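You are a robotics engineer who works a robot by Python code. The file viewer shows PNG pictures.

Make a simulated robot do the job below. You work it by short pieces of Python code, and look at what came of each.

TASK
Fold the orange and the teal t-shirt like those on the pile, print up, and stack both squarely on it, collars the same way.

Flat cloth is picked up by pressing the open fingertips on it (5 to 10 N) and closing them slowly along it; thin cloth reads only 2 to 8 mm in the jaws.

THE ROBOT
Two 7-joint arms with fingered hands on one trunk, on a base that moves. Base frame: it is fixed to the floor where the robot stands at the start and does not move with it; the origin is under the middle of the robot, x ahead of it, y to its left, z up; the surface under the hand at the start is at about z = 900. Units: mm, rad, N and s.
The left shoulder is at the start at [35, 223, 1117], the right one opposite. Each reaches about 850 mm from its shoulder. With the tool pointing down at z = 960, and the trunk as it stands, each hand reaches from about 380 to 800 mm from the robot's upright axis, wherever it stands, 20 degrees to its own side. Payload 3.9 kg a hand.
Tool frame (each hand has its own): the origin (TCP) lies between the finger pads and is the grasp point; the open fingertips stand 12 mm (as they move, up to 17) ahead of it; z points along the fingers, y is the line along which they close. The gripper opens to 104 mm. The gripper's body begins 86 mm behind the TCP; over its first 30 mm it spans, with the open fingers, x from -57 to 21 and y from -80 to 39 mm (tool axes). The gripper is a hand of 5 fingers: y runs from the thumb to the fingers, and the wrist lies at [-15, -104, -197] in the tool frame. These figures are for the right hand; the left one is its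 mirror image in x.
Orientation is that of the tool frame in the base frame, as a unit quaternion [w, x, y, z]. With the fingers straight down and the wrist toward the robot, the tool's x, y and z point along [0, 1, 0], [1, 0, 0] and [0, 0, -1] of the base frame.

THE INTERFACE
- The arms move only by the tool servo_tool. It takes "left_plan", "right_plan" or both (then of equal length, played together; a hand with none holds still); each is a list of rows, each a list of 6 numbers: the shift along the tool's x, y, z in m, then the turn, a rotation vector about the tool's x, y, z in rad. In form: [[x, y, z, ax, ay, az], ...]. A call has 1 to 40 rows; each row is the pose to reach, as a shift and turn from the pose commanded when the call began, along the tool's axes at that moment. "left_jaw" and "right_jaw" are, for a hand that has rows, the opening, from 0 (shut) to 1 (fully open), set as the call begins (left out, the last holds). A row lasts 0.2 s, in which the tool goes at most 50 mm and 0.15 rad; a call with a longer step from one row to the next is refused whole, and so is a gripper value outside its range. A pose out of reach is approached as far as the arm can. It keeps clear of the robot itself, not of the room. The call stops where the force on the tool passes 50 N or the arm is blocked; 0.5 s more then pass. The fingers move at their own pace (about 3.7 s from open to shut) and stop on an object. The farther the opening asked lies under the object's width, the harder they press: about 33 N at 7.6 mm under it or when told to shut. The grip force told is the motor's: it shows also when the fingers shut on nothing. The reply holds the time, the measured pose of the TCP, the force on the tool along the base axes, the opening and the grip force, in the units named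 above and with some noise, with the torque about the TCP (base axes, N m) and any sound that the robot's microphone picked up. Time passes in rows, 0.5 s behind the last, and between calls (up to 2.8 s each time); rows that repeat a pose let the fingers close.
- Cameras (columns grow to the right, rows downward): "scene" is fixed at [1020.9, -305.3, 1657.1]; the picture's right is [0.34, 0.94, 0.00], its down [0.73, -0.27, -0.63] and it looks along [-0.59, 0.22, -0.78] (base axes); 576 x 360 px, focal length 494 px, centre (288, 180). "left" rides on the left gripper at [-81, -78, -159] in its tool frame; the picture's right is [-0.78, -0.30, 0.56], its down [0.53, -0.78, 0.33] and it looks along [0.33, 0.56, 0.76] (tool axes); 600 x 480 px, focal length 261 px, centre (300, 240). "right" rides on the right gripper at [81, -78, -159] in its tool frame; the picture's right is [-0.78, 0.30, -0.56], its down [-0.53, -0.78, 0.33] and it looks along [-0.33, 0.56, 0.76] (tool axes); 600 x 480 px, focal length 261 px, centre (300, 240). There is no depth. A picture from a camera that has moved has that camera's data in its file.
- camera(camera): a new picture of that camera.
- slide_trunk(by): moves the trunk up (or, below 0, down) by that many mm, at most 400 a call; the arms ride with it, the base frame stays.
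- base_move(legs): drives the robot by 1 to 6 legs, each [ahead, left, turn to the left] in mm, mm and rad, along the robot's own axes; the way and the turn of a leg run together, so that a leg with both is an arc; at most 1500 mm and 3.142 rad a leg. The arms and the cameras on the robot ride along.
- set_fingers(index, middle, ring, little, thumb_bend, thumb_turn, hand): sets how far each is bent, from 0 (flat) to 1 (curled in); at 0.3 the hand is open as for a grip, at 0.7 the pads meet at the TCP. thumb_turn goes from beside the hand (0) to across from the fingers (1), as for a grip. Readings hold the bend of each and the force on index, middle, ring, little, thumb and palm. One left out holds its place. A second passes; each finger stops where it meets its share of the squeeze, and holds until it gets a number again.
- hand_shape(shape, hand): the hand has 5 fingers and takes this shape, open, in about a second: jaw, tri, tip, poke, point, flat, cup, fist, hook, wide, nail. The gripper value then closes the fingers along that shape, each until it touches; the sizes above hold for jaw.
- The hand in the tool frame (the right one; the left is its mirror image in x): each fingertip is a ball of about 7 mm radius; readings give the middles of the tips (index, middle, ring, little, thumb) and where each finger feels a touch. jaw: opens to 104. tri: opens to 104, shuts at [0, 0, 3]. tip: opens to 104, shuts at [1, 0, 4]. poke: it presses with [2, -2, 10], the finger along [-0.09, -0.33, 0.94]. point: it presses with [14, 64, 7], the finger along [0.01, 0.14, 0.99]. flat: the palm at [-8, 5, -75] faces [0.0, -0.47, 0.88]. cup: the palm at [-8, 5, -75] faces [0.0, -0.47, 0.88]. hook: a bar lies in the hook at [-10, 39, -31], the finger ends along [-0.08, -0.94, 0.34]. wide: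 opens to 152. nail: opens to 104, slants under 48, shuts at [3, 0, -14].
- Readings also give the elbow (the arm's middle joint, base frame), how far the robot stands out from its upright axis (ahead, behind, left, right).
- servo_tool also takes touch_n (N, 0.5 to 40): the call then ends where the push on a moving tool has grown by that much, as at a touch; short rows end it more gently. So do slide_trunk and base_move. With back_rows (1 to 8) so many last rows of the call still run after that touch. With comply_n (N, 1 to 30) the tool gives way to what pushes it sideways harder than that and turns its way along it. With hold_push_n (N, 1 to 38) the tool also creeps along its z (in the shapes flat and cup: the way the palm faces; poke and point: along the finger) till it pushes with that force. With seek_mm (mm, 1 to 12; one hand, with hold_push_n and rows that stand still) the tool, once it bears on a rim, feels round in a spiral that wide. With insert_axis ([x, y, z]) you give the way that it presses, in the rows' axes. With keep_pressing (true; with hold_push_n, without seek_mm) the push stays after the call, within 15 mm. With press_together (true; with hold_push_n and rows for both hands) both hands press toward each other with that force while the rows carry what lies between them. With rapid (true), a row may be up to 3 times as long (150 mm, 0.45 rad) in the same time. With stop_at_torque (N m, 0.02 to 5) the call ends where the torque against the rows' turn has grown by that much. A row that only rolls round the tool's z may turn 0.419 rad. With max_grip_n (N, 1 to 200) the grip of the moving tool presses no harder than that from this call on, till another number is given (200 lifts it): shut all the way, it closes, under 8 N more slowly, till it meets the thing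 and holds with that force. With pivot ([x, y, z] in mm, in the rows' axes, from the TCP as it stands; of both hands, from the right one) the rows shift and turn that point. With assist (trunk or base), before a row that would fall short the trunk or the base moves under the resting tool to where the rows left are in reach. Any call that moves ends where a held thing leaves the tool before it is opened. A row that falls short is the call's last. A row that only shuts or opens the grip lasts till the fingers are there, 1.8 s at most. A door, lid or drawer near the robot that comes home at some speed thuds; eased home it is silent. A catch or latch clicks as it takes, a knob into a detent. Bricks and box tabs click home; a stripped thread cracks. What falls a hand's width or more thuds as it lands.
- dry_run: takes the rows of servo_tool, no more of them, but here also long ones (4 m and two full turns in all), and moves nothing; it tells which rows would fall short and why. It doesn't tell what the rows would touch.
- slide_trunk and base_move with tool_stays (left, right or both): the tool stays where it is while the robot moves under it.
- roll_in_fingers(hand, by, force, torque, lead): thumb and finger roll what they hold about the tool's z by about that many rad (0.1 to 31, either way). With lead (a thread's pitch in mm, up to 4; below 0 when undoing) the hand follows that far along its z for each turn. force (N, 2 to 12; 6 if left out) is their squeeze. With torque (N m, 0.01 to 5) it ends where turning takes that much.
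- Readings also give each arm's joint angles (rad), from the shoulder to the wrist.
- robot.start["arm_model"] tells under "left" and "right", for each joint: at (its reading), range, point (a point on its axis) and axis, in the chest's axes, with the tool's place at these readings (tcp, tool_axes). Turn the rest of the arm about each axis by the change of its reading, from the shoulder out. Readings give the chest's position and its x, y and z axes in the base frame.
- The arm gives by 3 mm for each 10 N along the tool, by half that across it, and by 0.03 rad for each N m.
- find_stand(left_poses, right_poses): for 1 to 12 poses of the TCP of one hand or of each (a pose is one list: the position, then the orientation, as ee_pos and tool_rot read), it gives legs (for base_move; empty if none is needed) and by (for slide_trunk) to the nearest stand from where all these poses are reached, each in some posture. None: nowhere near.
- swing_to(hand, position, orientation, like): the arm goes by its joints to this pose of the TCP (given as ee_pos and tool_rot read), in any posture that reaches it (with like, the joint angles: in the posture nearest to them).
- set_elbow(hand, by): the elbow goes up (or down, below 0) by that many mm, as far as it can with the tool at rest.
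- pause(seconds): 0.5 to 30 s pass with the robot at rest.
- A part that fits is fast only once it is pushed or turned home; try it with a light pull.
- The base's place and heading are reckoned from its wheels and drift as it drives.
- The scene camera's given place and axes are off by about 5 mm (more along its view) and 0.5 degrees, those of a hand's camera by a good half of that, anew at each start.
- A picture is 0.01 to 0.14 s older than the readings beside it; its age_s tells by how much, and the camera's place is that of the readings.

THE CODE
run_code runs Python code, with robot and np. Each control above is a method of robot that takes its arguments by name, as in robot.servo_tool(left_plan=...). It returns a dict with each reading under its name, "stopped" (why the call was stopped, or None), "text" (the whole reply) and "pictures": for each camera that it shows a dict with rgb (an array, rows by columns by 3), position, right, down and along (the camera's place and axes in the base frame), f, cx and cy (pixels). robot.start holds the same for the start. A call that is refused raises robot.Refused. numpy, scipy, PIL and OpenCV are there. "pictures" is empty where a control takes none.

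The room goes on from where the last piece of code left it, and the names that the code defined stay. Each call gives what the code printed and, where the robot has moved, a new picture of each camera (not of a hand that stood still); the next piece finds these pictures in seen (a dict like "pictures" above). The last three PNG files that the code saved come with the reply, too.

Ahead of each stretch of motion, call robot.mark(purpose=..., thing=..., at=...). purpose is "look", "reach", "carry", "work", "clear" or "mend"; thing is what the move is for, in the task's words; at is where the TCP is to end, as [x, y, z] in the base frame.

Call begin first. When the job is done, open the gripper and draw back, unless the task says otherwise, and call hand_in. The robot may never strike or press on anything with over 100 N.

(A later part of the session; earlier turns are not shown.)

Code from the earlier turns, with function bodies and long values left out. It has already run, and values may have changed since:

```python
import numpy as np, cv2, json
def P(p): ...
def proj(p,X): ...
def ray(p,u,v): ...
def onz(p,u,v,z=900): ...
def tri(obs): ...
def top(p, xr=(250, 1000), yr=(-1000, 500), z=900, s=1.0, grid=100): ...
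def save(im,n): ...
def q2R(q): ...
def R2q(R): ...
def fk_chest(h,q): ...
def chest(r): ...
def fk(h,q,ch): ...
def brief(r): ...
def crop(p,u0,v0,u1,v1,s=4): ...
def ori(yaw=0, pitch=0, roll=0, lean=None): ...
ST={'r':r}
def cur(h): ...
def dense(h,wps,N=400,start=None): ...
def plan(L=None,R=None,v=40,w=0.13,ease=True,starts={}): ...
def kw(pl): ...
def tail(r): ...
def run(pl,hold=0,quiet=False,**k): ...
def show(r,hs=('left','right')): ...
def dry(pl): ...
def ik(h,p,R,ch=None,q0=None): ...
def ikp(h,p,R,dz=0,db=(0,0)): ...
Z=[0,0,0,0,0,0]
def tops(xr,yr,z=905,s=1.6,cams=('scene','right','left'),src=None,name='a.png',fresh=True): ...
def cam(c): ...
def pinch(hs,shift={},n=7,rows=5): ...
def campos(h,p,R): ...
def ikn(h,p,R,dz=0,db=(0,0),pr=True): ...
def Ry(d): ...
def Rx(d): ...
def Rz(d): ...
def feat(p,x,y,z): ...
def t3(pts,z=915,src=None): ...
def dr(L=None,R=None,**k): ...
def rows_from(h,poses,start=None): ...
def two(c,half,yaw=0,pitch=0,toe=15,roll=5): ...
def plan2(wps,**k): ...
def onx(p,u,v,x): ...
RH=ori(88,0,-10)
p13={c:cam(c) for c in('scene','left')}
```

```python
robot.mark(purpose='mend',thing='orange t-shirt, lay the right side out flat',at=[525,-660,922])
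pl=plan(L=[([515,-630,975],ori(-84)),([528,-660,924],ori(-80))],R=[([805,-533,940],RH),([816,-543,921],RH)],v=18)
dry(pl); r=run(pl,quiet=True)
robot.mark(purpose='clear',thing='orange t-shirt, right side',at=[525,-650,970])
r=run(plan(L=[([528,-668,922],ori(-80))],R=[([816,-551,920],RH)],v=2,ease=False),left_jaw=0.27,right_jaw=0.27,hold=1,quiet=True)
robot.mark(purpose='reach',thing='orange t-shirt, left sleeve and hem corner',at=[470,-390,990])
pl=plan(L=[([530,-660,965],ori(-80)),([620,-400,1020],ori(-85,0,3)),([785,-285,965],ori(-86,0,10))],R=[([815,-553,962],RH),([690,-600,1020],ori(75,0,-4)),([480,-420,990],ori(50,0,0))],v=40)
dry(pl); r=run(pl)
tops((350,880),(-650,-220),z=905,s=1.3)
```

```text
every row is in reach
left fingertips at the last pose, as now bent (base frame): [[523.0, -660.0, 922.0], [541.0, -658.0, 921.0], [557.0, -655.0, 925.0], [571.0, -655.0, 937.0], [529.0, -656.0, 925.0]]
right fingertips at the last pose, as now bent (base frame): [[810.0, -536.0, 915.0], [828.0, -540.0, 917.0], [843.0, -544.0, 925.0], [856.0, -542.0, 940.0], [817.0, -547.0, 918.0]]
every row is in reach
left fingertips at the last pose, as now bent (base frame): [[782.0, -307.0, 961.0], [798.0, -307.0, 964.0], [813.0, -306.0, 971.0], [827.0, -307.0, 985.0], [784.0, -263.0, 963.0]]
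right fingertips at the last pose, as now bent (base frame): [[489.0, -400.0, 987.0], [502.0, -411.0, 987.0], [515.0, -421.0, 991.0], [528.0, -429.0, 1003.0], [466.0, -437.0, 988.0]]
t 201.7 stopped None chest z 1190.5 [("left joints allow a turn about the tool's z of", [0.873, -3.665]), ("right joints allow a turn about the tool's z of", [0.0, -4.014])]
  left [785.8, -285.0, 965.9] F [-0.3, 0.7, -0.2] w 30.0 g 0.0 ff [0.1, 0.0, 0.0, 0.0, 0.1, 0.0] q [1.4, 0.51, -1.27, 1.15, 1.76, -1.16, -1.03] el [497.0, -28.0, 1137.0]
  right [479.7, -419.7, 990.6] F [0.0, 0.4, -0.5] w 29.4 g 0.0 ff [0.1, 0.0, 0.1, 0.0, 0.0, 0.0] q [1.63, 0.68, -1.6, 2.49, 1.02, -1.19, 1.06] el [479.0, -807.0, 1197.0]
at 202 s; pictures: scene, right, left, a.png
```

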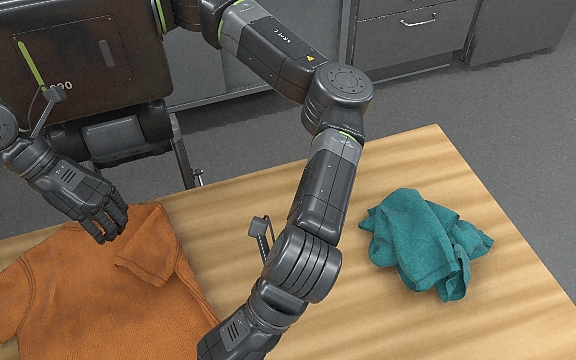

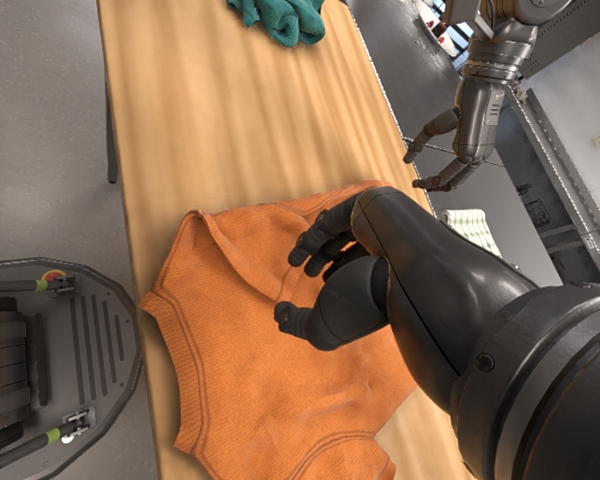

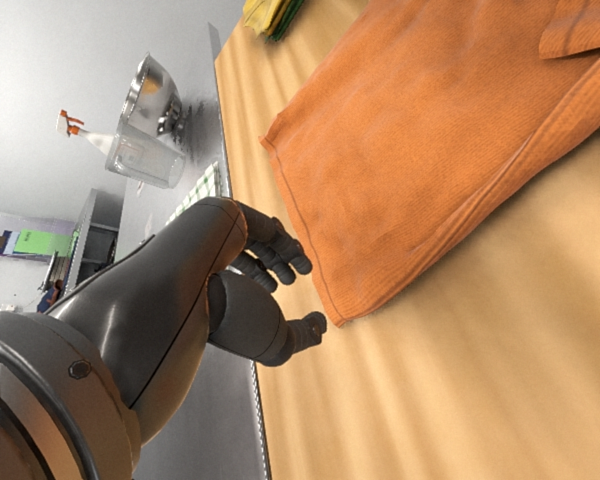

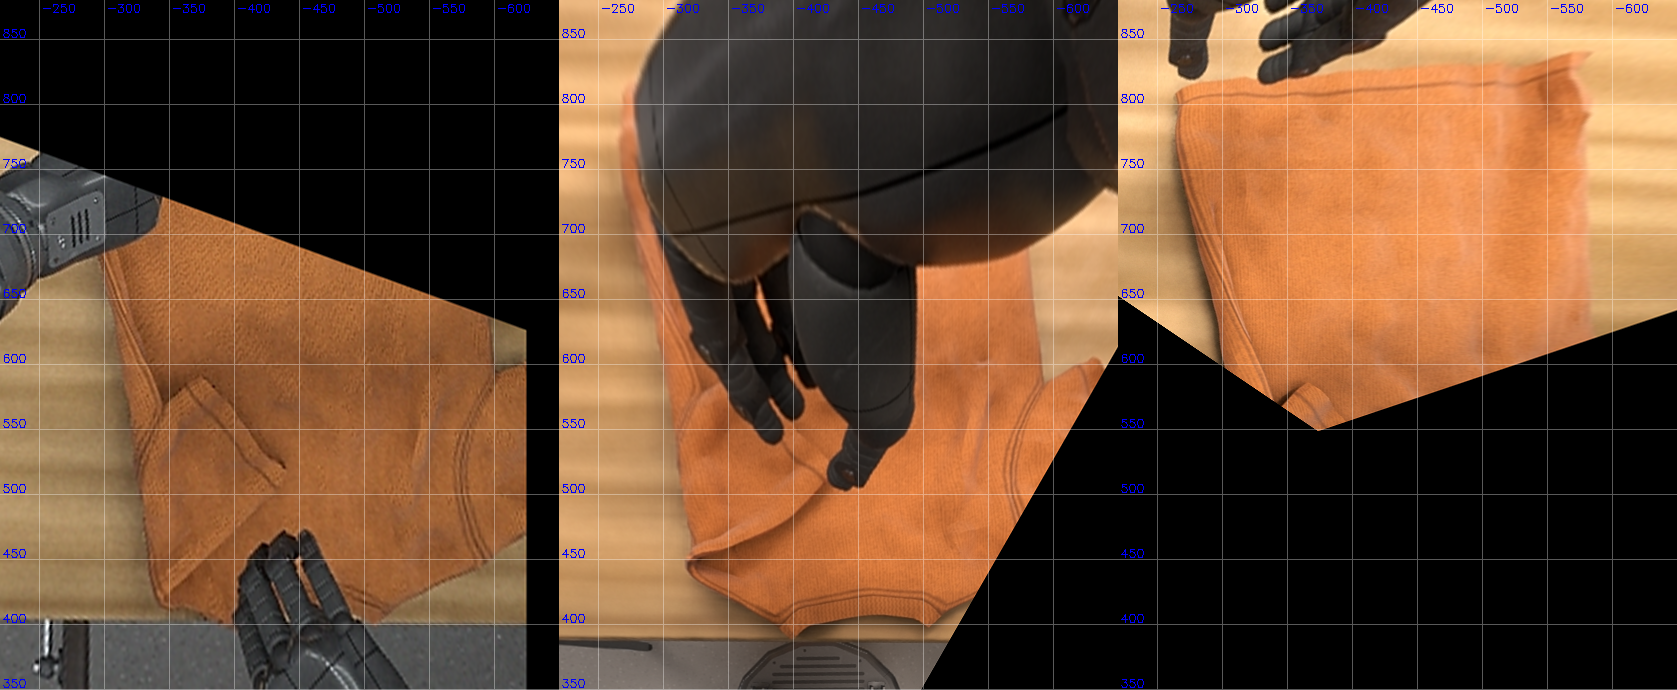

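```python
for yw,rl in((60,8),(70,8),(70,0),(80,5)):
    ikn('right',[474,-381,917],ori(yw,0,rl)); ikn('right',[475,-470,935],ori(yw,0,rl))
p14={c:cam(c) for c in('scene','right')}
save(np.hstack([crop(p14['scene'],90,190,210,310,7),crop(p14['right'],170,190,310,330,6)]),'a.png')
```

```text
right [474, -381, 917] err 0.0 margin 0.19 [ 1.15  0.64 -1.43  2.32  0.94 -1.11  0.69] el [ 461. -794. 1074.] wr [ 458. -493. 1110.]
right [475, -470, 935] err 0.0 margin 0.08 [ 1.14  0.98 -1.33  2.43  1.16 -1.02  0.44] el [ 393. -876. 1106.] wr [ 459. -582. 1128.]
right [474, -381, 917] err 0.0 margin 0.25 [ 1.16  0.64 -1.41  2.27  1.1  -1.06  0.43] el [ 462. -794. 1075.] wr [ 478. -494. 1110.]
right [475, -470, 935] err 0.0 margin 0.15 [ 1.15  0.97 -1.32  2.36  1.34 -1.    0.18] el [ 397. -874. 1107.] wr [ 479. -583. 1128.]
right [474, -381, 917] err 0.0 margin 0.18 [ 1.18  0.61 -1.45  2.33  0.93 -1.14  0.52] el [ 470. -785. 1078.] wr [ 452. -484. 1114.]
right [475, -470, 935] err 0.0 margin 0.06 [ 1.16  0.95 -1.35  2.45  1.14 -1.05  0.28] el [ 401. -871. 1107.] wr [ 453. -573. 1132.]
right [474, -381, 917] err 0.0 margin 0.28 [ 1.17  0.62 -1.41  2.23  1.2  -1.05  0.2 ] el [ 466. -790. 1079.] wr [ 487. -490. 1112.]
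right [475, -470, 935] err 0.0 margin 0.18 [ 1.16  0.94 -1.32  2.33  1.43 -1.02 -0.04] el [ 404. -869. 1107.] wr [ 488. -579. 1130.]
at 202 s; pictures: a.png
```

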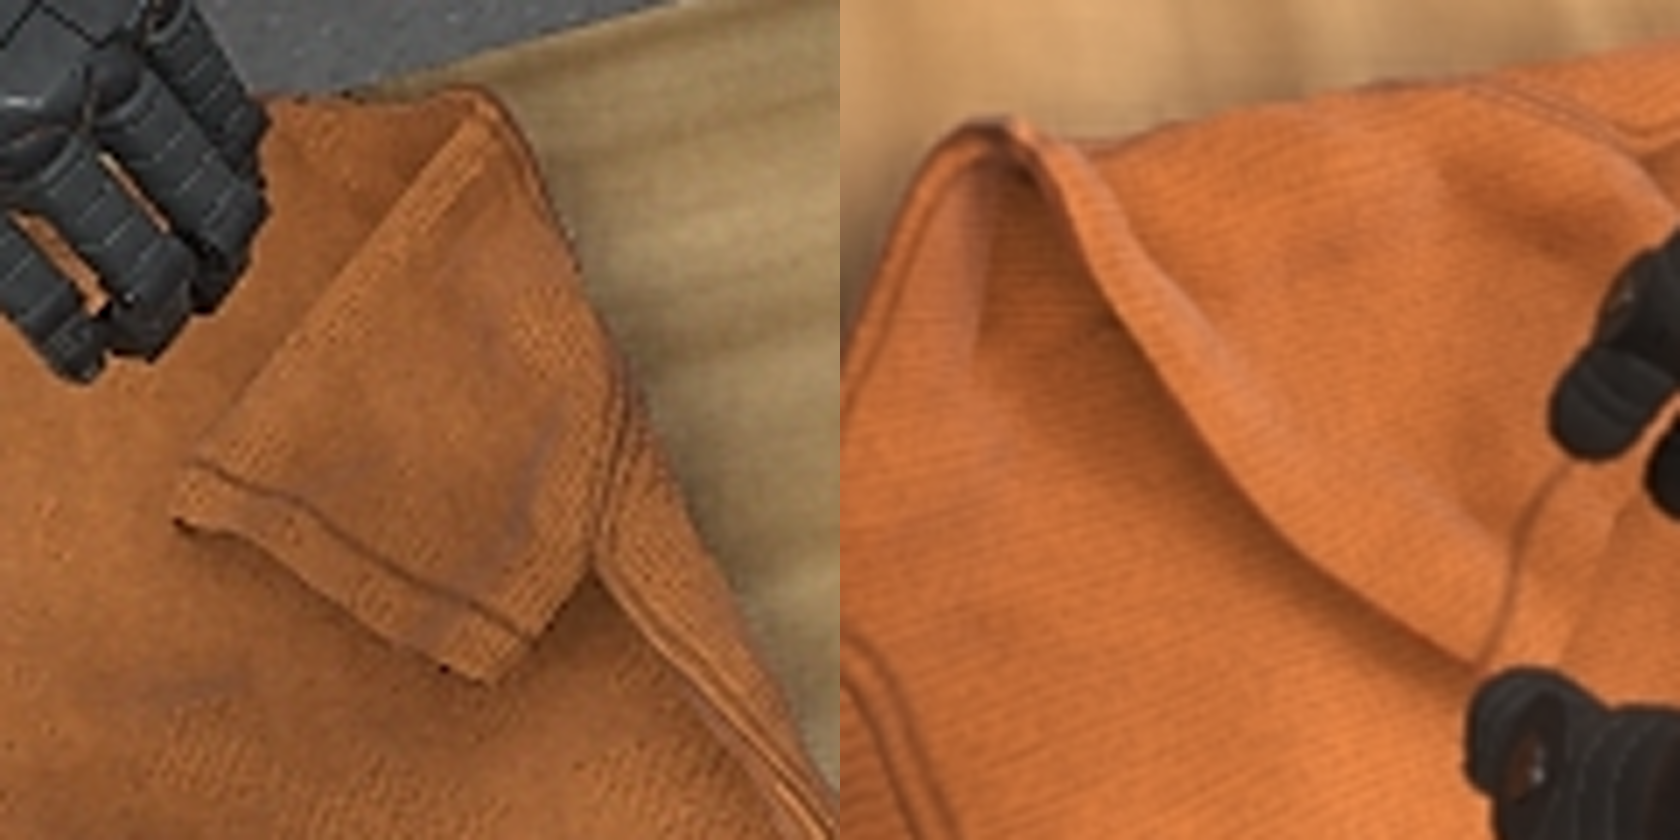

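```python
robot.mark(purpose='reach',thing='orange t-shirt, left sleeve and hem corner',at=[480,-385,916])
RS=ori(65,0,6); LH=ori(-86,0,10)
r=run(plan(R=[([480,-390,950],RS),([480,-385,915.5],RS)],L=[([788,-290,945],LH),([790,-292,920],LH)],v=18),right_jaw=0.33,left_jaw=0.27,hold=1)
robot.mark(purpose='work',thing='orange t-shirt, fold the left side in',at=[478,-470,935])
r=robot.servo_tool(right_plan=[Z]*7,right_jaw=0); ST['r']=r; show(r,('right',))
pinch(('left',),dict(left=8),n=7.5,rows=5)
r=run(plan(R=[([479,-392,935],RS),([478,-415,955],RS)],L=[([791,-312,932],LH),([790,-333,950],ori(-88,-5,14))],v=20))
```

```text
t 203.3 stopped None chest z 1192.3 [("left joints allow a turn about the tool's z of", [0.698, -3.491]), ("right joints allow a turn about the tool's z of", [2.094, -3.665])]
  left [789.8, -292.4, 920.5] F [-0.5, 1.1, 0.3] w 30.0 g 0.0 ff [0.0, 0.0, 0.0, 0.0, 0.0, 0.0] q [1.33, 0.47, -1.3, 1.09, 1.75, -1.09, -1.09] el [498.0, -39.0, 1118.0]
  right [480.8, -384.7, 915.7] F [0.2, 0.5, 0.8] w 34.6 g 0.0 ff [0.0, 0.0, 0.0, 0.0, 0.1, 0.0] q [1.43, 0.64, -1.71, 2.3, 0.98, -0.9, 0.72] el [482.0, -795.0, 1143.0]
t 206.7 stopped None chest z 1192.2 [('left_mean force', [-0.28, 0.73, -0.04]), ('right_mean force', [0.75, 0.57, 2.09]), ("right joints allow a turn about the tool's z of", [2.094, -3.665])]
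  right [481.2, -385.5, 916.1] F [1.1, -0.3, 2.8] w 0.0 g 33.1 ff [0.0, 0.0, 0.0, 0.1, 0.0, 0.0] q [1.43, 0.64, -1.71, 2.3, 0.98, -0.9, 0.72] el [482.0, -796.0, 1144.0]
t 208.3 stopped None chest z 1192.3 [('left_mean force', [-0.64, 0.14, 3.22]), ('right_mean force', [1.16, -0.01, 2.68]), ("left joints allow a turn about the tool's z of", [0.698, -3.491])]
  left [791.9, -294.3, 912.0] F [-1.6, -0.2, 7.2] w 23.0 g 1.4 ff [0.0, 0.1, 0.0, 0.0, 0.1, 0.0] q [1.32, 0.46, -1.29, 1.06, 1.76, -1.08, -1.12] el [498.0, -44.0, 1113.0]
t 210.3 stopped None chest z 1192.2 [('left_mean force', [-0.58, 1.29, 9.0]), ('right_mean force', [0.94, 0.18, 2.69]), ("left joints allow a turn about the tool's z of", [0.698, -3.491])]
  left [792.0, -300.9, 912.8] F [-2.4, 1.5, 7.9] w 3.6 g 33.3 ff [0.1, 0.0, 0.1, 0.0, 0.0, 0.0] q [1.32, 0.44, -1.3, 1.06, 1.75, -1.08, -1.1] el [500.0, -48.0, 1112.9]
t 211.7 stopped None chest z 1192.6 [("left joints allow a turn about the tool's z of", [0.698, -3.491]), ("right joints allow a turn about the tool's z of", [2.094, -3.665])]
  left [790.9, -332.7, 944.2] F [-0.3, 1.4, -0.5] w 2.3 g 33.1 ff [0.1, 0.0, 0.0, 0.0, 0.0, 0.1] q [1.41, 0.39, -1.35, 1.13, 1.64, -1.1, -0.97] el [512.0, -65.0, 1137.0]
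  right [478.3, -414.8, 954.3] F [-0.1, 0.4, -1.0] w 0.0 g 33.2 ff [0.1, 0.0, 0.0, 0.1, 0.1, 0.0] q [1.54, 0.75, -1.69, 2.37, 1.17, -0.88, 0.63] el [463.0, -827.0, 1176.1]
at 212 s; pictures: scene, right, left
```

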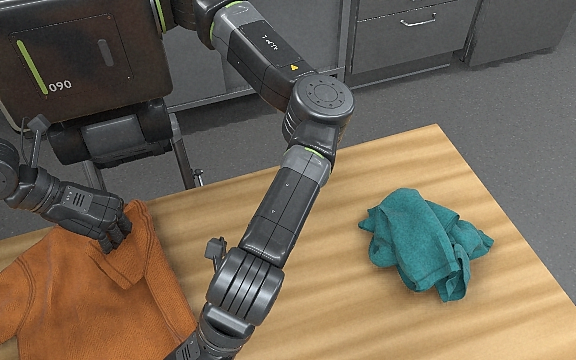

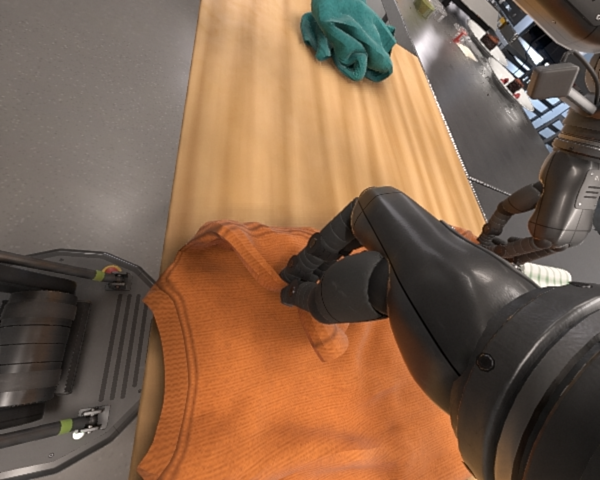

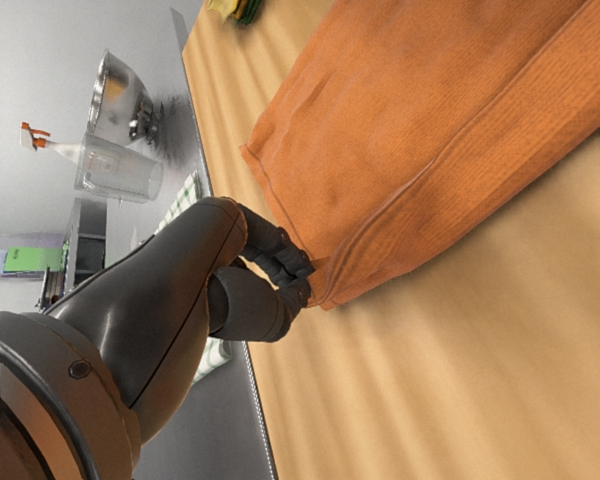

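```python
pl=plan(R=[([475,-442,950],ori(72,0,6)),([472,-465,932],ori(80,0,6))],L=[([791,-352,945],ori(-88,-10,15)),([791,-367,930],ori(-88,-16,16))],v=18)
r=run(pl)
tops((350,880),(-620,-250),z=908,s=1.5)
```

```text
t 214.1 stopped None chest z 1192.7 [("left joints allow a turn about the tool's z of", [0.698, -2.967]), ("right joints allow a turn about the tool's z of", [0.524, -3.491])]
  left [791.0, -367.6, 930.3] F [-0.4, 1.2, 0.0] w 1.9 g 32.8 ff [0.0, 0.0, 0.0, 0.0, 0.1, 0.1] q [1.45, 0.24, -1.45, 1.08, 1.48, -1.14, -0.86] el [527.0, -113.0, 1148.0]
  right [471.9, -465.9, 931.7] F [0.5, 0.6, -0.5] w 0.0 g 33.0 ff [0.0, 0.0, 0.0, 0.0, 0.0, 0.0] q [1.53, 0.93, -1.75, 2.33, 1.46, -0.78, 0.03] el [423.0, -867.0, 1174.0]
at 214 s; pictures: scene, right, left, a.png
```

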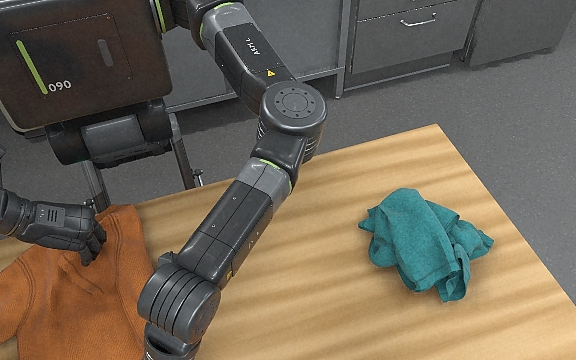

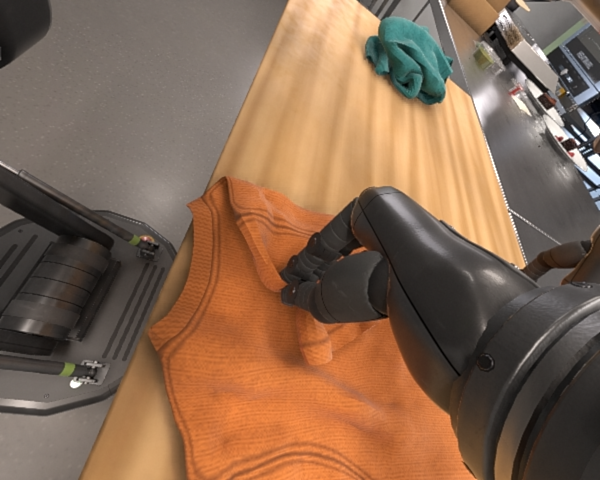

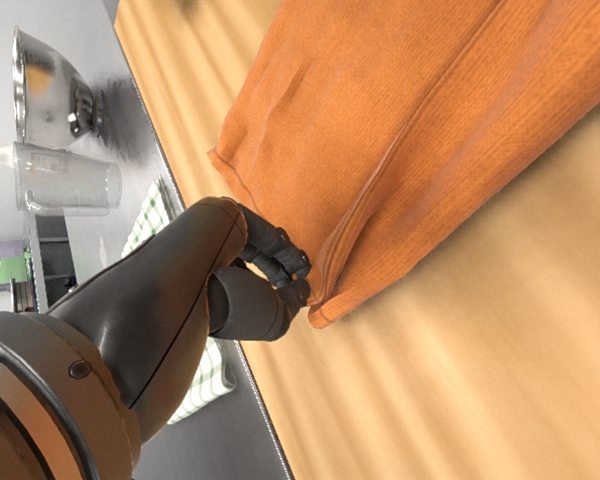

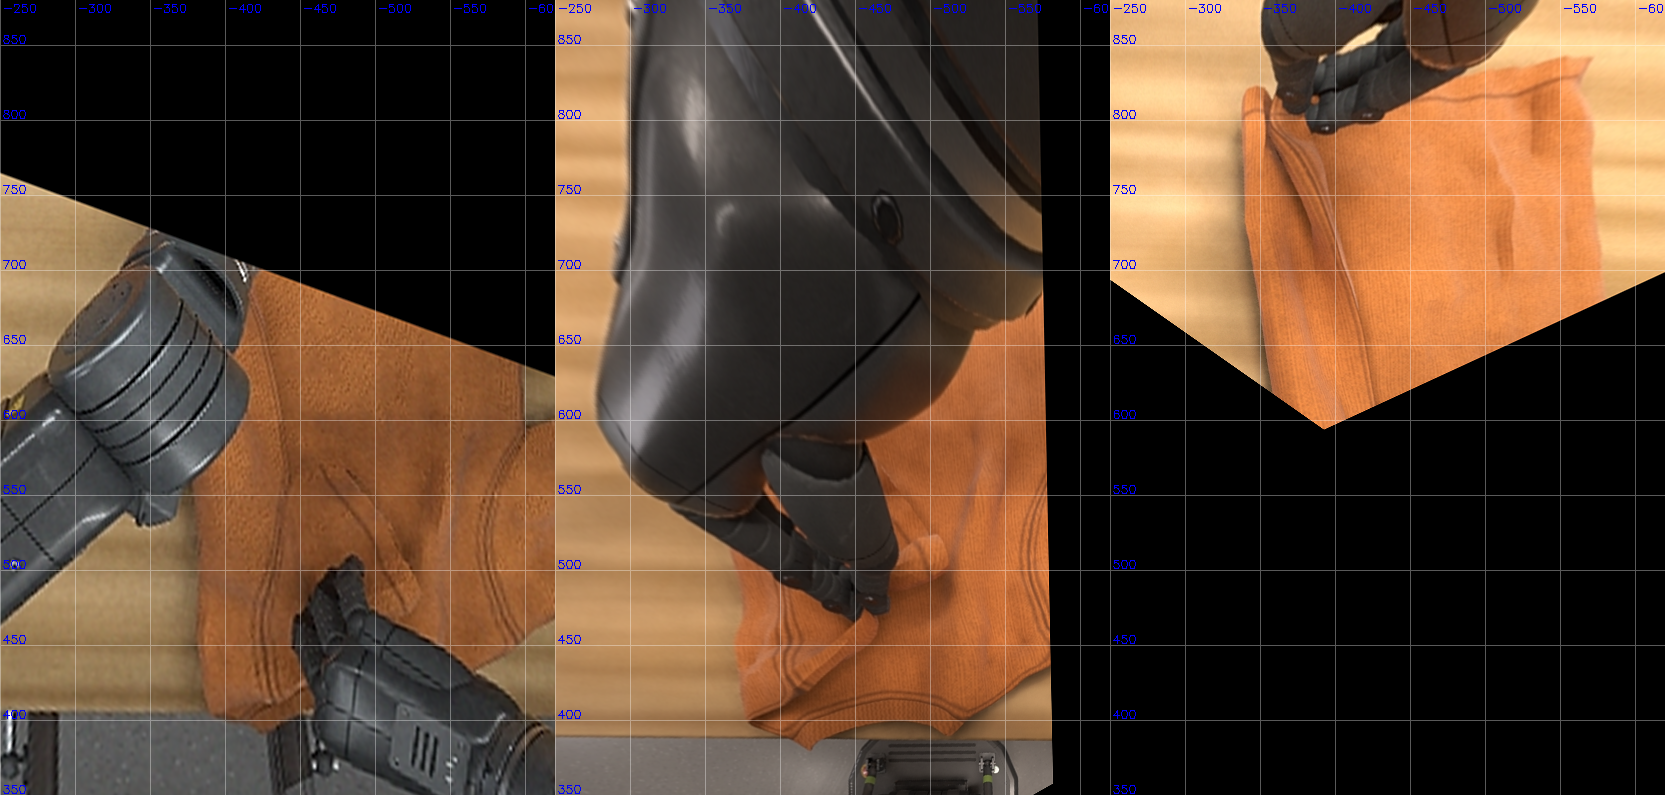

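```python
robot.mark(purpose='clear',thing='orange t-shirt, left side',at=[791,-425,965])
pl=plan(R=[([472,-472,928],ori(80,0,6)),([476,-480,930],ori(80,0,6)),([485,-490,970],ori(80,0,6))],L=[([792,-381,927],ori(-88,-12,17)),([794,-420,924],ori(-86,-4,19)),([788,-432,962],ori(-82,0,20))],v=8)
dry(pl); r=run(pl,left_jaw=0.27,right_jaw=0.27,quiet=True)
robot.mark(purpose='reach',thing='orange t-shirt, right sleeve and hem corner',at=[810,-550,950])
pl=plan(R=[([620,-700,1030],ori(78,0,0)),([805,-552,965],RH)],L=[([640,-400,1020],ori(-85,0,8)),([520,-630,970],ori(-88))],v=40)
dry(pl); r=run(pl)
tops((350,880),(-740,-320),z=906,s=1.3)
```

```text
every row is in reach
left fingertips at the last pose, as now bent (base frame): [[784.0, -444.0, 955.0], [799.0, -436.0, 963.0], [813.0, -431.0, 971.0], [824.0, -431.0, 988.0], [788.0, -435.0, 964.0]]
right fingertips at the last pose, as now bent (base frame): [[478.0, -486.0, 967.0], [494.0, -487.0, 965.0], [512.0, -494.0, 967.0], [529.0, -495.0, 978.0], [483.0, -496.0, 967.0]]
every row is in reach
left fingertips at the last pose, as now bent (base frame): [[515.0, -651.0, 966.0], [532.0, -651.0, 966.0], [549.0, -651.0, 970.0], [563.0, -653.0, 982.0], [520.0, -608.0, 967.0]]
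right fingertips at the last pose, as now bent (base frame): [[801.0, -531.0, 961.0], [818.0, -532.0, 964.0], [834.0, -531.0, 971.0], [846.0, -531.0, 986.0], [805.0, -574.0, 963.0]]
t 221.4 stopped None chest z 1192.3 [("left joints allow a turn about the tool's z of", [1.047, -1.396]), ("right joints allow a turn about the tool's z of", [0.698, -0.524])]
  left [519.9, -630.6, 970.6] F [-0.5, 0.9, -0.1] w 28.1 g 0.1 ff [0.0, 0.0, 0.1, 0.0, 0.0, 0.0] q [1.5, -0.09, -1.54, 1.56, 1.39, -0.96, 0.13] el [530.0, -221.0, 1161.0]
  right [805.2, -551.9, 966.0] F [0.1, 0.3, -0.6] w 27.7 g 0.1 ff [0.0, 0.1, 0.0, 0.1, 0.0, 0.0] q [1.55, 0.55, -1.57, 1.01, 2.09, -1.11, -1.27] el [501.0, -771.0, 1179.0]
at 221 s; pictures: scene, right, left, a.png
```

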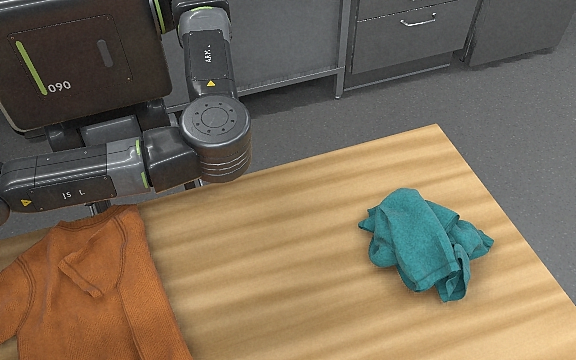

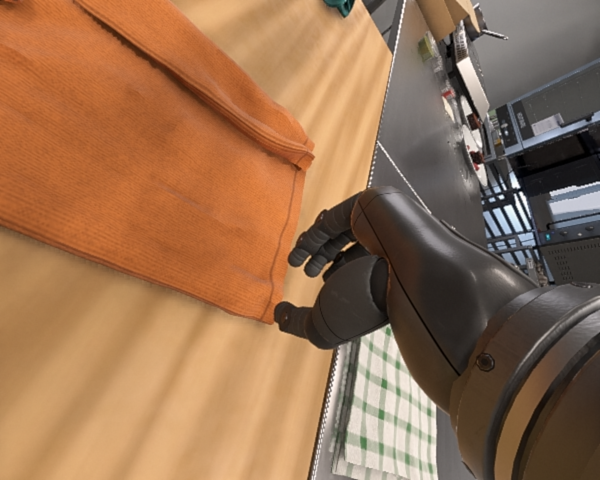

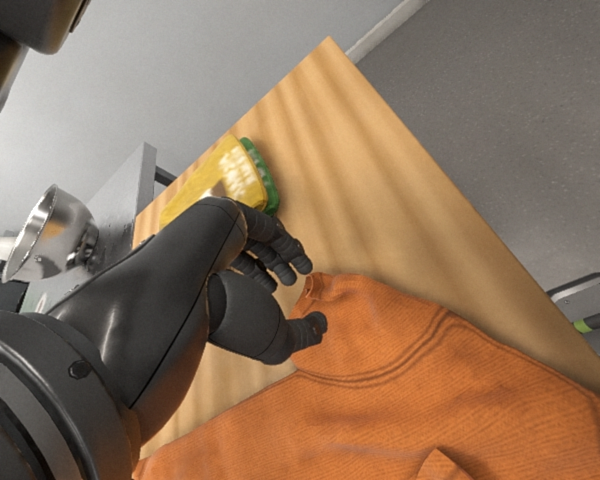

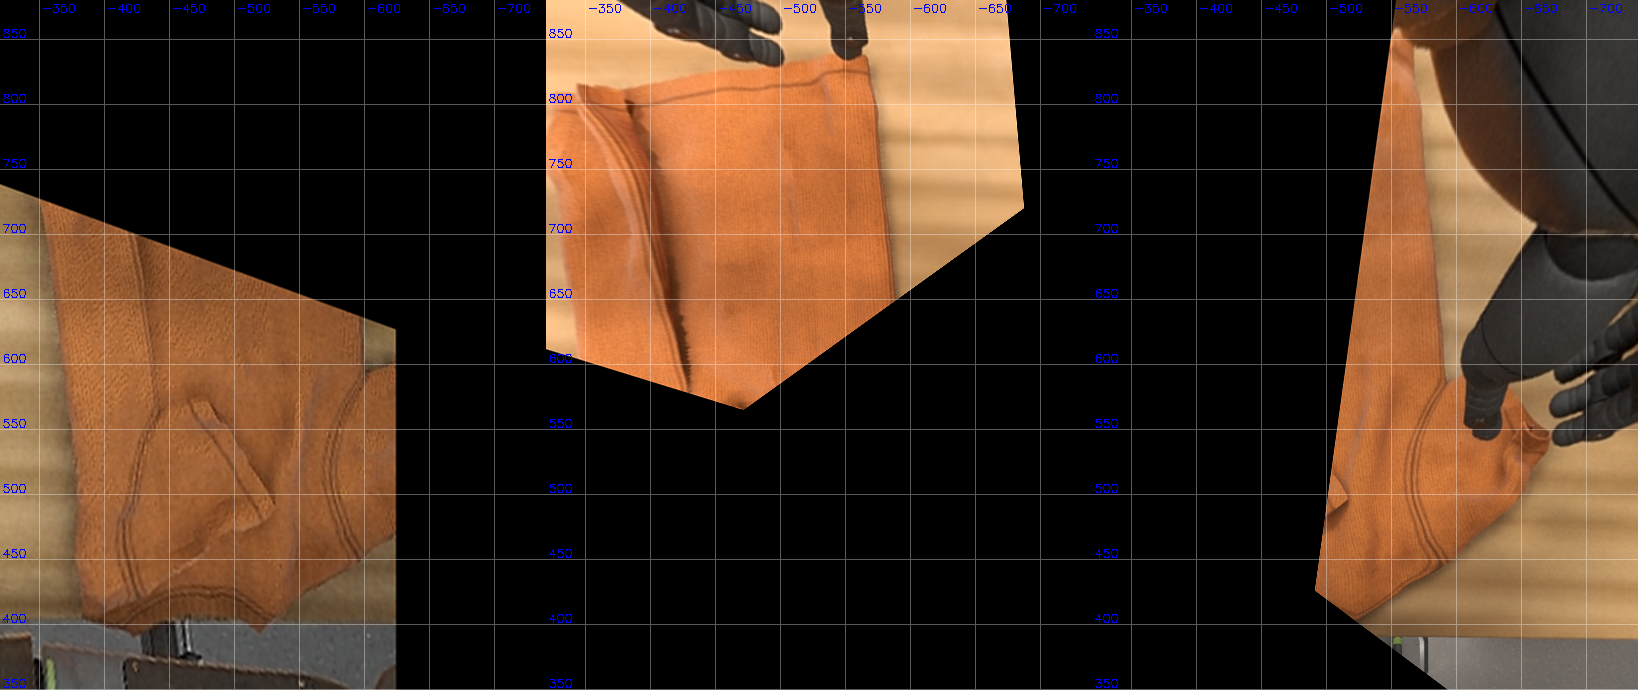

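```python
RH=ori(88,0,-13)
r=run(plan(L=[([525,-638,945],ori(-90)),([526,-640,920],ori(-90))],R=[([812,-542,945],RH),([814,-541,920],RH)],v=22),quiet=True)
robot.mark(purpose='work',thing='orange t-shirt, fold the right side in',at=[512,-452,940])
pinch(('left','right'),dict(left=-8,right=8),n=7.5,rows=5)
pl=plan(L=[([523,-595,958],ori(-88)),([518,-540,1000],ori(-86,6)),([514,-485,978],ori(-84,12)),([512,-452,940],ori(-83,16))],
        R=[([815,-522,932],RH),([813,-506,951],ori(90,-5,-15)),([812,-492,944],ori(92,-10,-17)),([811,-482,931],ori(93,-15,-18))],v=24)
dry(pl); r=run(pl)
tops((350,880),(-620,-300),z=908,s=1.6)
```

```text
t 224.3 stopped None chest z 1192.4 [('left_mean force', [-0.15, 1.1, 4.48]), ('right_mean force', [-0.57, 0.23, 3.82]), ('right_touch', [[9.5, 21.9, 12.8], None, None, None, None]), ("left joints allow a turn about the tool's z of", [0.873, -1.396]), ("right joints allow a turn about the tool's z of", [0.524, -0.524])]
  left [526.0, -640.2, 912.2] F [-0.2, 2.1, 8.4] w 29.1 g 0.0 ff [0.1, 0.0, 0.1, 0.1, 0.0, 0.1] q [1.39, -0.13, -1.6, 1.44, 1.36, -0.9, -0.0] el [522.0, -233.0, 1123.0]
  right [817.3, -540.5, 913.1] F [-1.1, 0.4, 8.5] w 27.4 g 0.1 ff [1.7, 0.0, 0.1, 0.1, 0.0, 0.1] q [1.44, 0.5, -1.54, 0.94, 2.05, -1.01, -1.37] el [504.0, -757.0, 1146.0]
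t 226.3 stopped None chest z 1192.3 [('left_mean force', [-0.91, 0.27, 8.04]), ('right_mean force', [-0.2, 1.14, 7.33]), ("left joints allow a turn about the tool's z of", [1.047, -1.571]), ("right joints allow a turn about the tool's z of", [0.524, -0.524])]
  left [525.3, -632.5, 912.4] F [-1.8, 1.2, 7.0] w 0.0 g 33.0 ff [0.0, 0.0, 0.0, 0.0, 0.0, 0.0] q [1.39, -0.11, -1.6, 1.48, 1.36, -0.9, 0.0] el [524.0, -225.0, 1123.0]
  right [818.3, -532.6, 913.7] F [0.8, 0.8, 7.4] w 0.0 g 32.9 ff [0.0, 0.1, 0.1, 0.0, 0.1, 0.1] q [1.44, 0.49, -1.54, 0.95, 2.04, -1.0, -1.35] el [506.0, -754.0, 1146.0]
every row is in reach
left fingertips at the last pose, as now bent (base frame): [[507.0, -457.0, 934.0], [526.0, -454.0, 935.0], [540.0, -447.0, 936.0], [555.0, -444.0, 948.0], [512.0, -444.0, 931.0]]
right fingertips at the last pose, as now bent (base frame): [[805.0, -480.0, 918.0], [821.0, -481.0, 926.0], [837.0, -479.0, 934.0], [847.0, -473.0, 950.0], [812.0, -489.0, 924.0]]
t 229.5 stopped None chest z 1192.2 [("left joints allow a turn about the tool's z of", [3.316, -1.571]), ("right joints allow a turn about the tool's z of", [3.491, -0.698])]
  left [511.7, -450.4, 936.5] F [-0.4, 0.5, 0.0] w 0.0 g 32.8 ff [0.0, 0.1, 0.1, 0.0, 0.0, 0.0] q [1.24, 0.63, -1.51, 2.15, 1.18, -0.67, 0.08] el [466.0, 6.0, 1096.0]
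  right [809.9, -482.1, 926.0] F [0.3, 0.2, -0.5] w 0.0 g 32.1 ff [0.0, 0.0, 0.1, 0.0, 0.0, 0.0] q [1.56, 0.36, -1.68, 1.06, 1.79, -1.01, -1.12] el [524.0, -714.0, 1178.0]
at 230 s; pictures: scene, right, left, a.png
```

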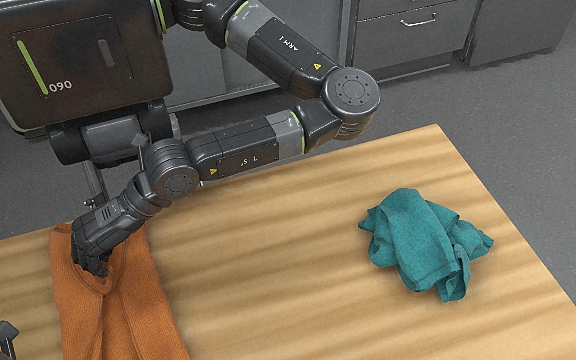

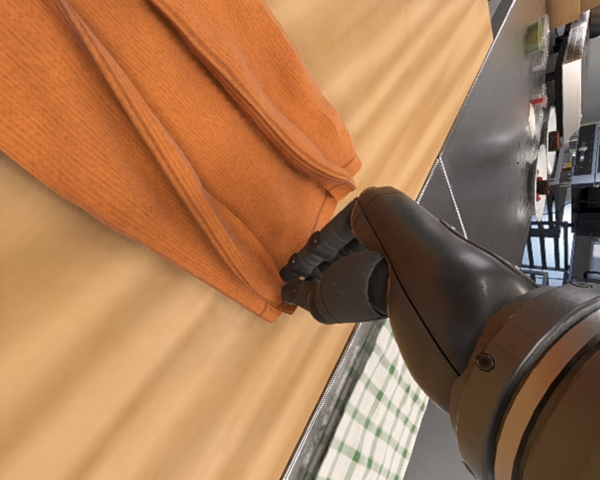

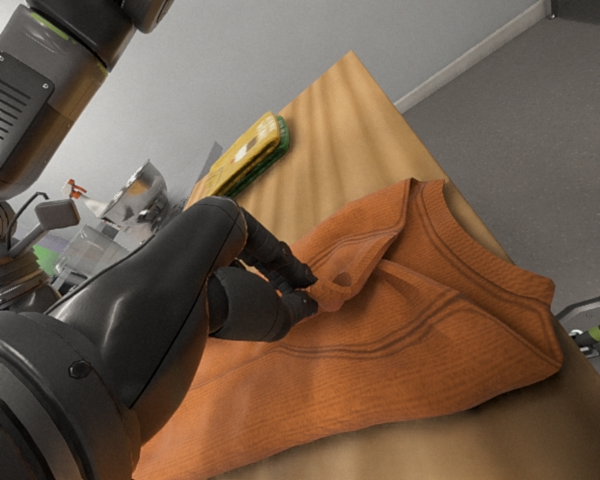

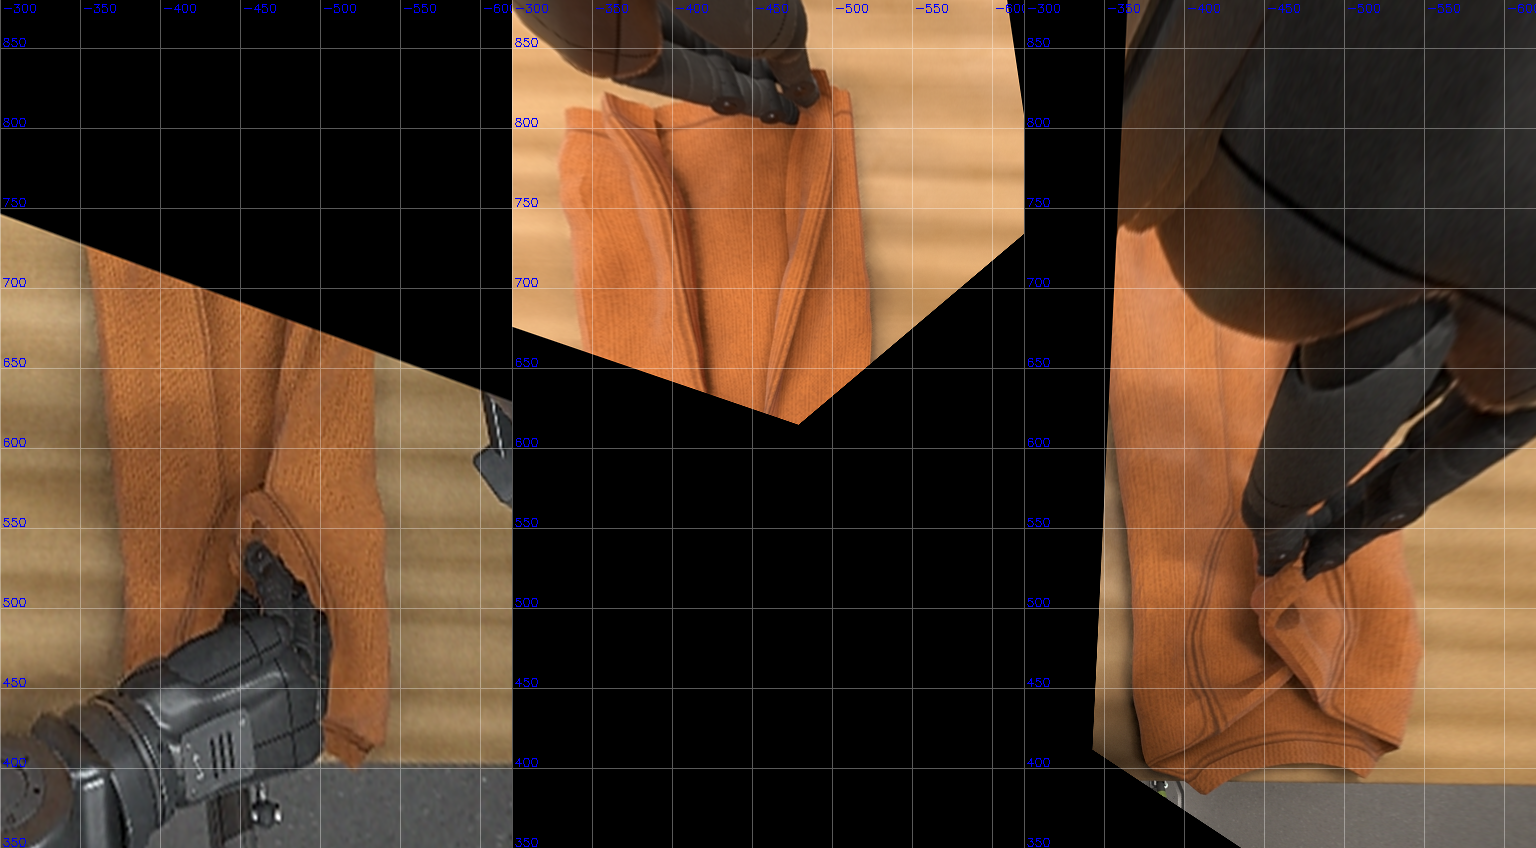

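```python
robot.mark(purpose='clear',thing='orange t-shirt, right side',at=[510,-390,975])
pl=plan(L=[([511,-437,935],ori(-84,12)),([508,-398,932],ori(-86,4)),([512,-385,975],ori(-84,0))],R=[([810,-468,926],ori(92,-11,-18)),([808,-430,923],ori(90,-3,-19)),([800,-428,965],ori(86,0,-19))],v=8)
dry(pl); r=run(pl,left_jaw=0.27,right_jaw=0.27,quiet=True)
robot.mark(purpose='reach',thing='orange t-shirt, both shoulders',at=[432,-520,950])
pl=plan(L=[([560,-330,1005],ori(-55,0,-4)),([615,-345,1000],ori(-22,0,-8))],R=[([730,-470,1000],ori(55,0,-6)),([625,-500,1000],ori(28,0,8))],v=40)
dry(pl); r=run(pl,quiet=True)
r=robot.base_move(legs=[[-185,-45,0]]); ST['r']=r; show(r); print(r['robot x, y, heading'],r['stopped'])
tops((350,880),(-620,-300),z=908,s=1.6)
```

```text
every row is in reach
left fingertips at the last pose, as now bent (base frame): [[507.0, -389.0, 971.0], [524.0, -389.0, 971.0], [540.0, -383.0, 975.0], [555.0, -383.0, 987.0], [514.0, -378.0, 972.0]]
right fingertips at the last pose, as now bent (base frame): [[795.0, -423.0, 958.0], [811.0, -428.0, 966.0], [827.0, -430.0, 973.0], [837.0, -430.0, 991.0], [801.0, -435.0, 961.0]]
every row is in reach
left fingertips at the last pose, as now bent (base frame): [[632.0, -359.0, 998.0], [638.0, -344.0, 996.0], [645.0, -329.0, 997.0], [654.0, -313.0, 1007.0], [594.0, -337.0, 998.0]]
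right fingertips at the last pose, as now bent (base frame): [[640.0, -484.0, 997.0], [648.0, -499.0, 994.0], [657.0, -514.0, 996.0], [666.0, -527.0, 1006.0], [605.0, -509.0, 997.0]]
t 239.1 stopped None chest z 1190.2 []
  left [431.2, -390.6, 1000.6] F [-0.5, 0.8, -0.7] w 29.6 g 0.1 ff [0.1, 0.0, 0.0, 0.1, 0.0, 0.0] q [1.53, 0.71, -1.47, 2.14, 1.04, -1.22, 1.15] el [282.0, -18.0, 1173.0]
  right [441.3, -545.5, 999.8] F [0.7, 0.0, -0.6] w 29.1 g 0.0 ff [0.0, 0.0, 0.0, 0.0, 0.1, 0.0] q [1.87, 0.89, -1.87, 2.13, 1.24, -0.86, 0.96] el [245.0, -905.0, 1242.0]
[4.8, -441.5, 0.006] None
at 239 s; pictures: scene, right, left, a.png
```

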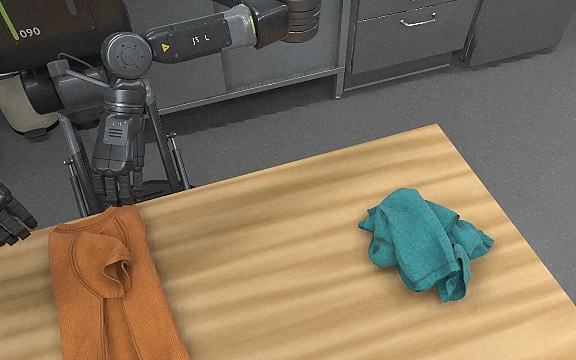

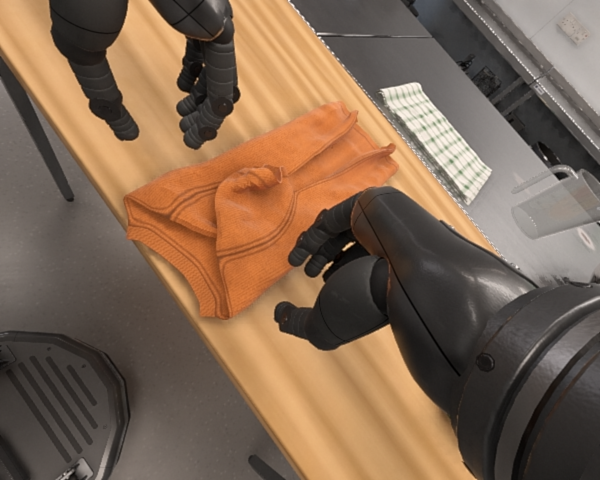

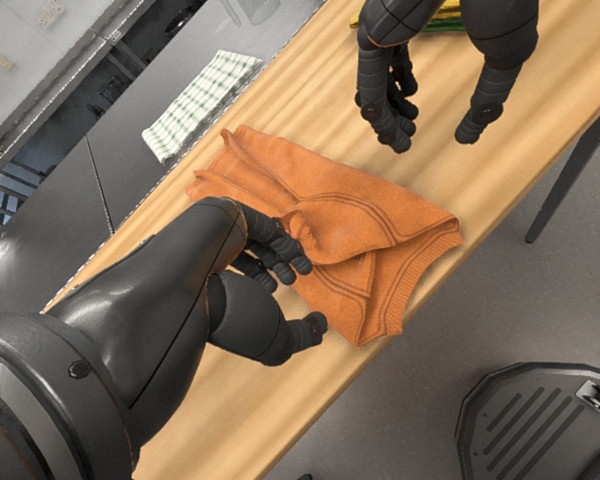

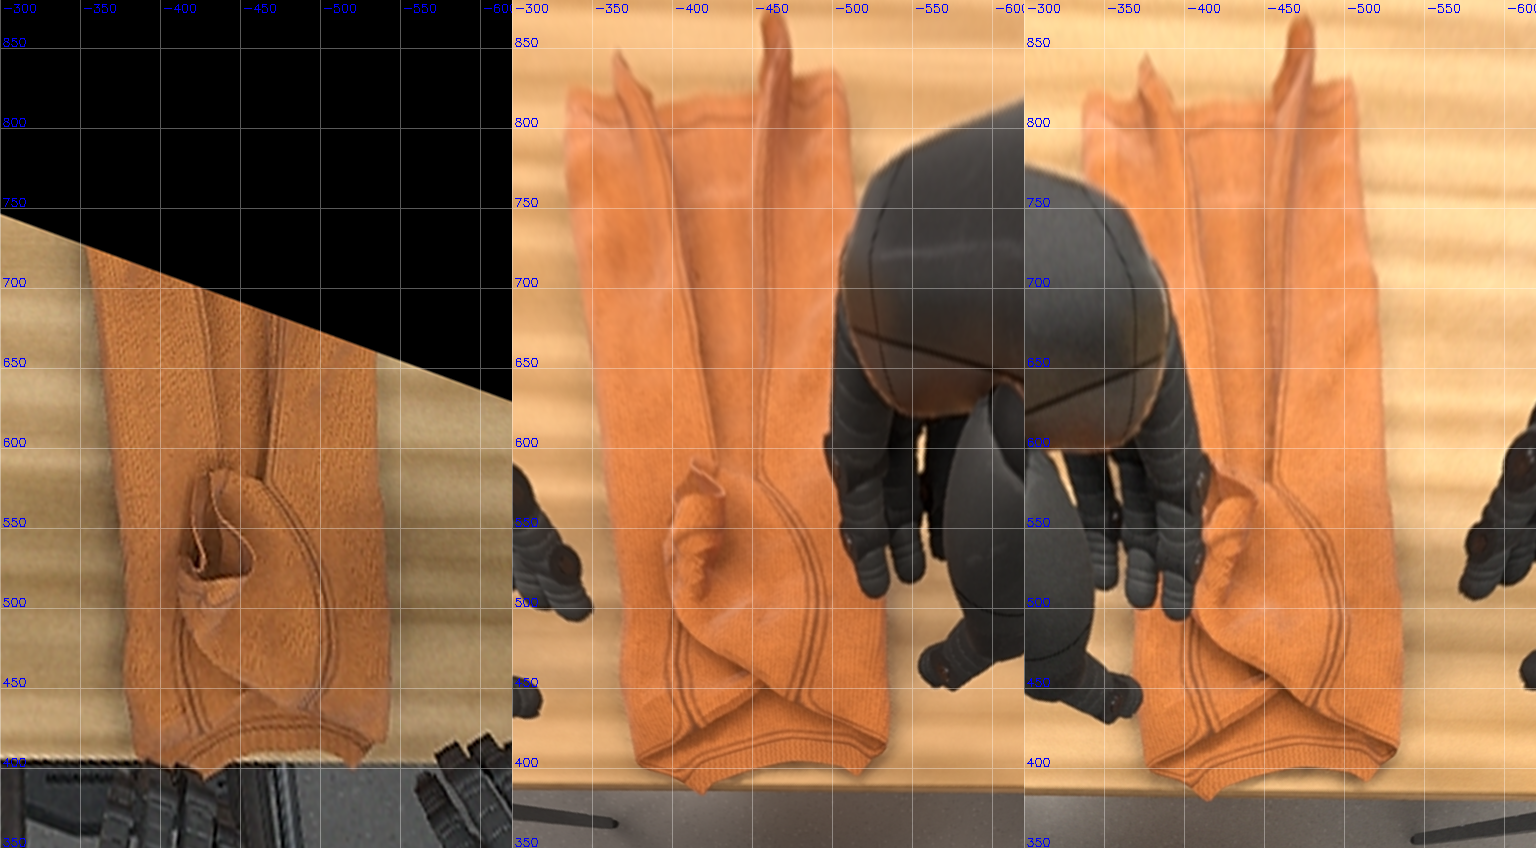

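```python
robot.mark(purpose='work',thing='orange t-shirt, smooth the right sleeve',at=[528,-385,926])
LS=ori(-40,0,-4)
pl=plan(L=[([510,-450,975],LS),([527,-463,932],LS)],R=[([438,-565,985],ori(28,0,10)),([435,-575,970],ori(28,0,10))],v=30)
dry(pl); r=run(pl,quiet=True)
r=run(plan(L=[([528,-425,927],LS),([528,-385,926],LS)],v=14),quiet=True)
robot.mark(purpose='reach',thing='orange t-shirt, both shoulders',at=[440,-514,945])
RLs=ori(-22,0,-8); RRs=ori(28,0,8)
pl=plan(L=[([500,-375,965],ori(-30,0,-6)),([432,-392,950],RLs)],R=[([438,-545,960],RRs),([440,-514,950],RRs)],v=35)
dry(pl); r=run(pl)
tops((350,650),(-570,-340),z=910,s=2.3)
```

```text
every row is in reach
left fingertips at the last pose, as now bent (base frame): [[539.0, -481.0, 929.0], [550.0, -468.0, 928.0], [561.0, -457.0, 931.0], [574.0, -445.0, 942.0], [510.0, -449.0, 929.0]]
right fingertips at the last pose, as now bent (base frame): [[450.0, -559.0, 967.0], [458.0, -574.0, 965.0], [467.0, -588.0, 966.0], [477.0, -602.0, 975.0], [415.0, -584.0, 967.0]]
every row is in reach
left fingertips at the last pose, as now bent (base frame): [[449.0, -407.0, 946.0], [455.0, -391.0, 944.0], [462.0, -377.0, 946.0], [471.0, -361.0, 955.0], [411.0, -385.0, 946.0]]
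right fingertips at the last pose, as now bent (base frame): [[455.0, -499.0, 948.0], [463.0, -514.0, 945.0], [472.0, -529.0, 947.0], [482.0, -542.0, 957.0], [420.0, -524.0, 948.0]]
t 246.0 stopped None chest z 1190.2 [("left joints allow a turn about the tool's z of", [3.665, -2.094]), ("right joints allow a turn about the tool's z of", [2.793, -0.349])]
  left [432.0, -393.0, 948.8] F [-0.5, 0.9, -0.2] w 29.6 g 0.1 ff [0.0, 0.0, 0.0, 0.0, 0.0, 0.0] q [1.42, 0.7, -1.52, 2.12, 0.89, -1.16, 1.18] el [280.0, -20.0, 1143.0]
  right [439.6, -514.4, 951.3] F [0.4, 0.0, -0.8] w 29.1 g 0.0 ff [0.1, 0.0, 0.0, 0.1, 0.0, 0.1] q [1.74, 0.78, -1.9, 2.1, 1.04, -0.84, 1.13] el [273.0, -880.0, 1219.0]
at 246 s; pictures: scene, right, left, a.png
```

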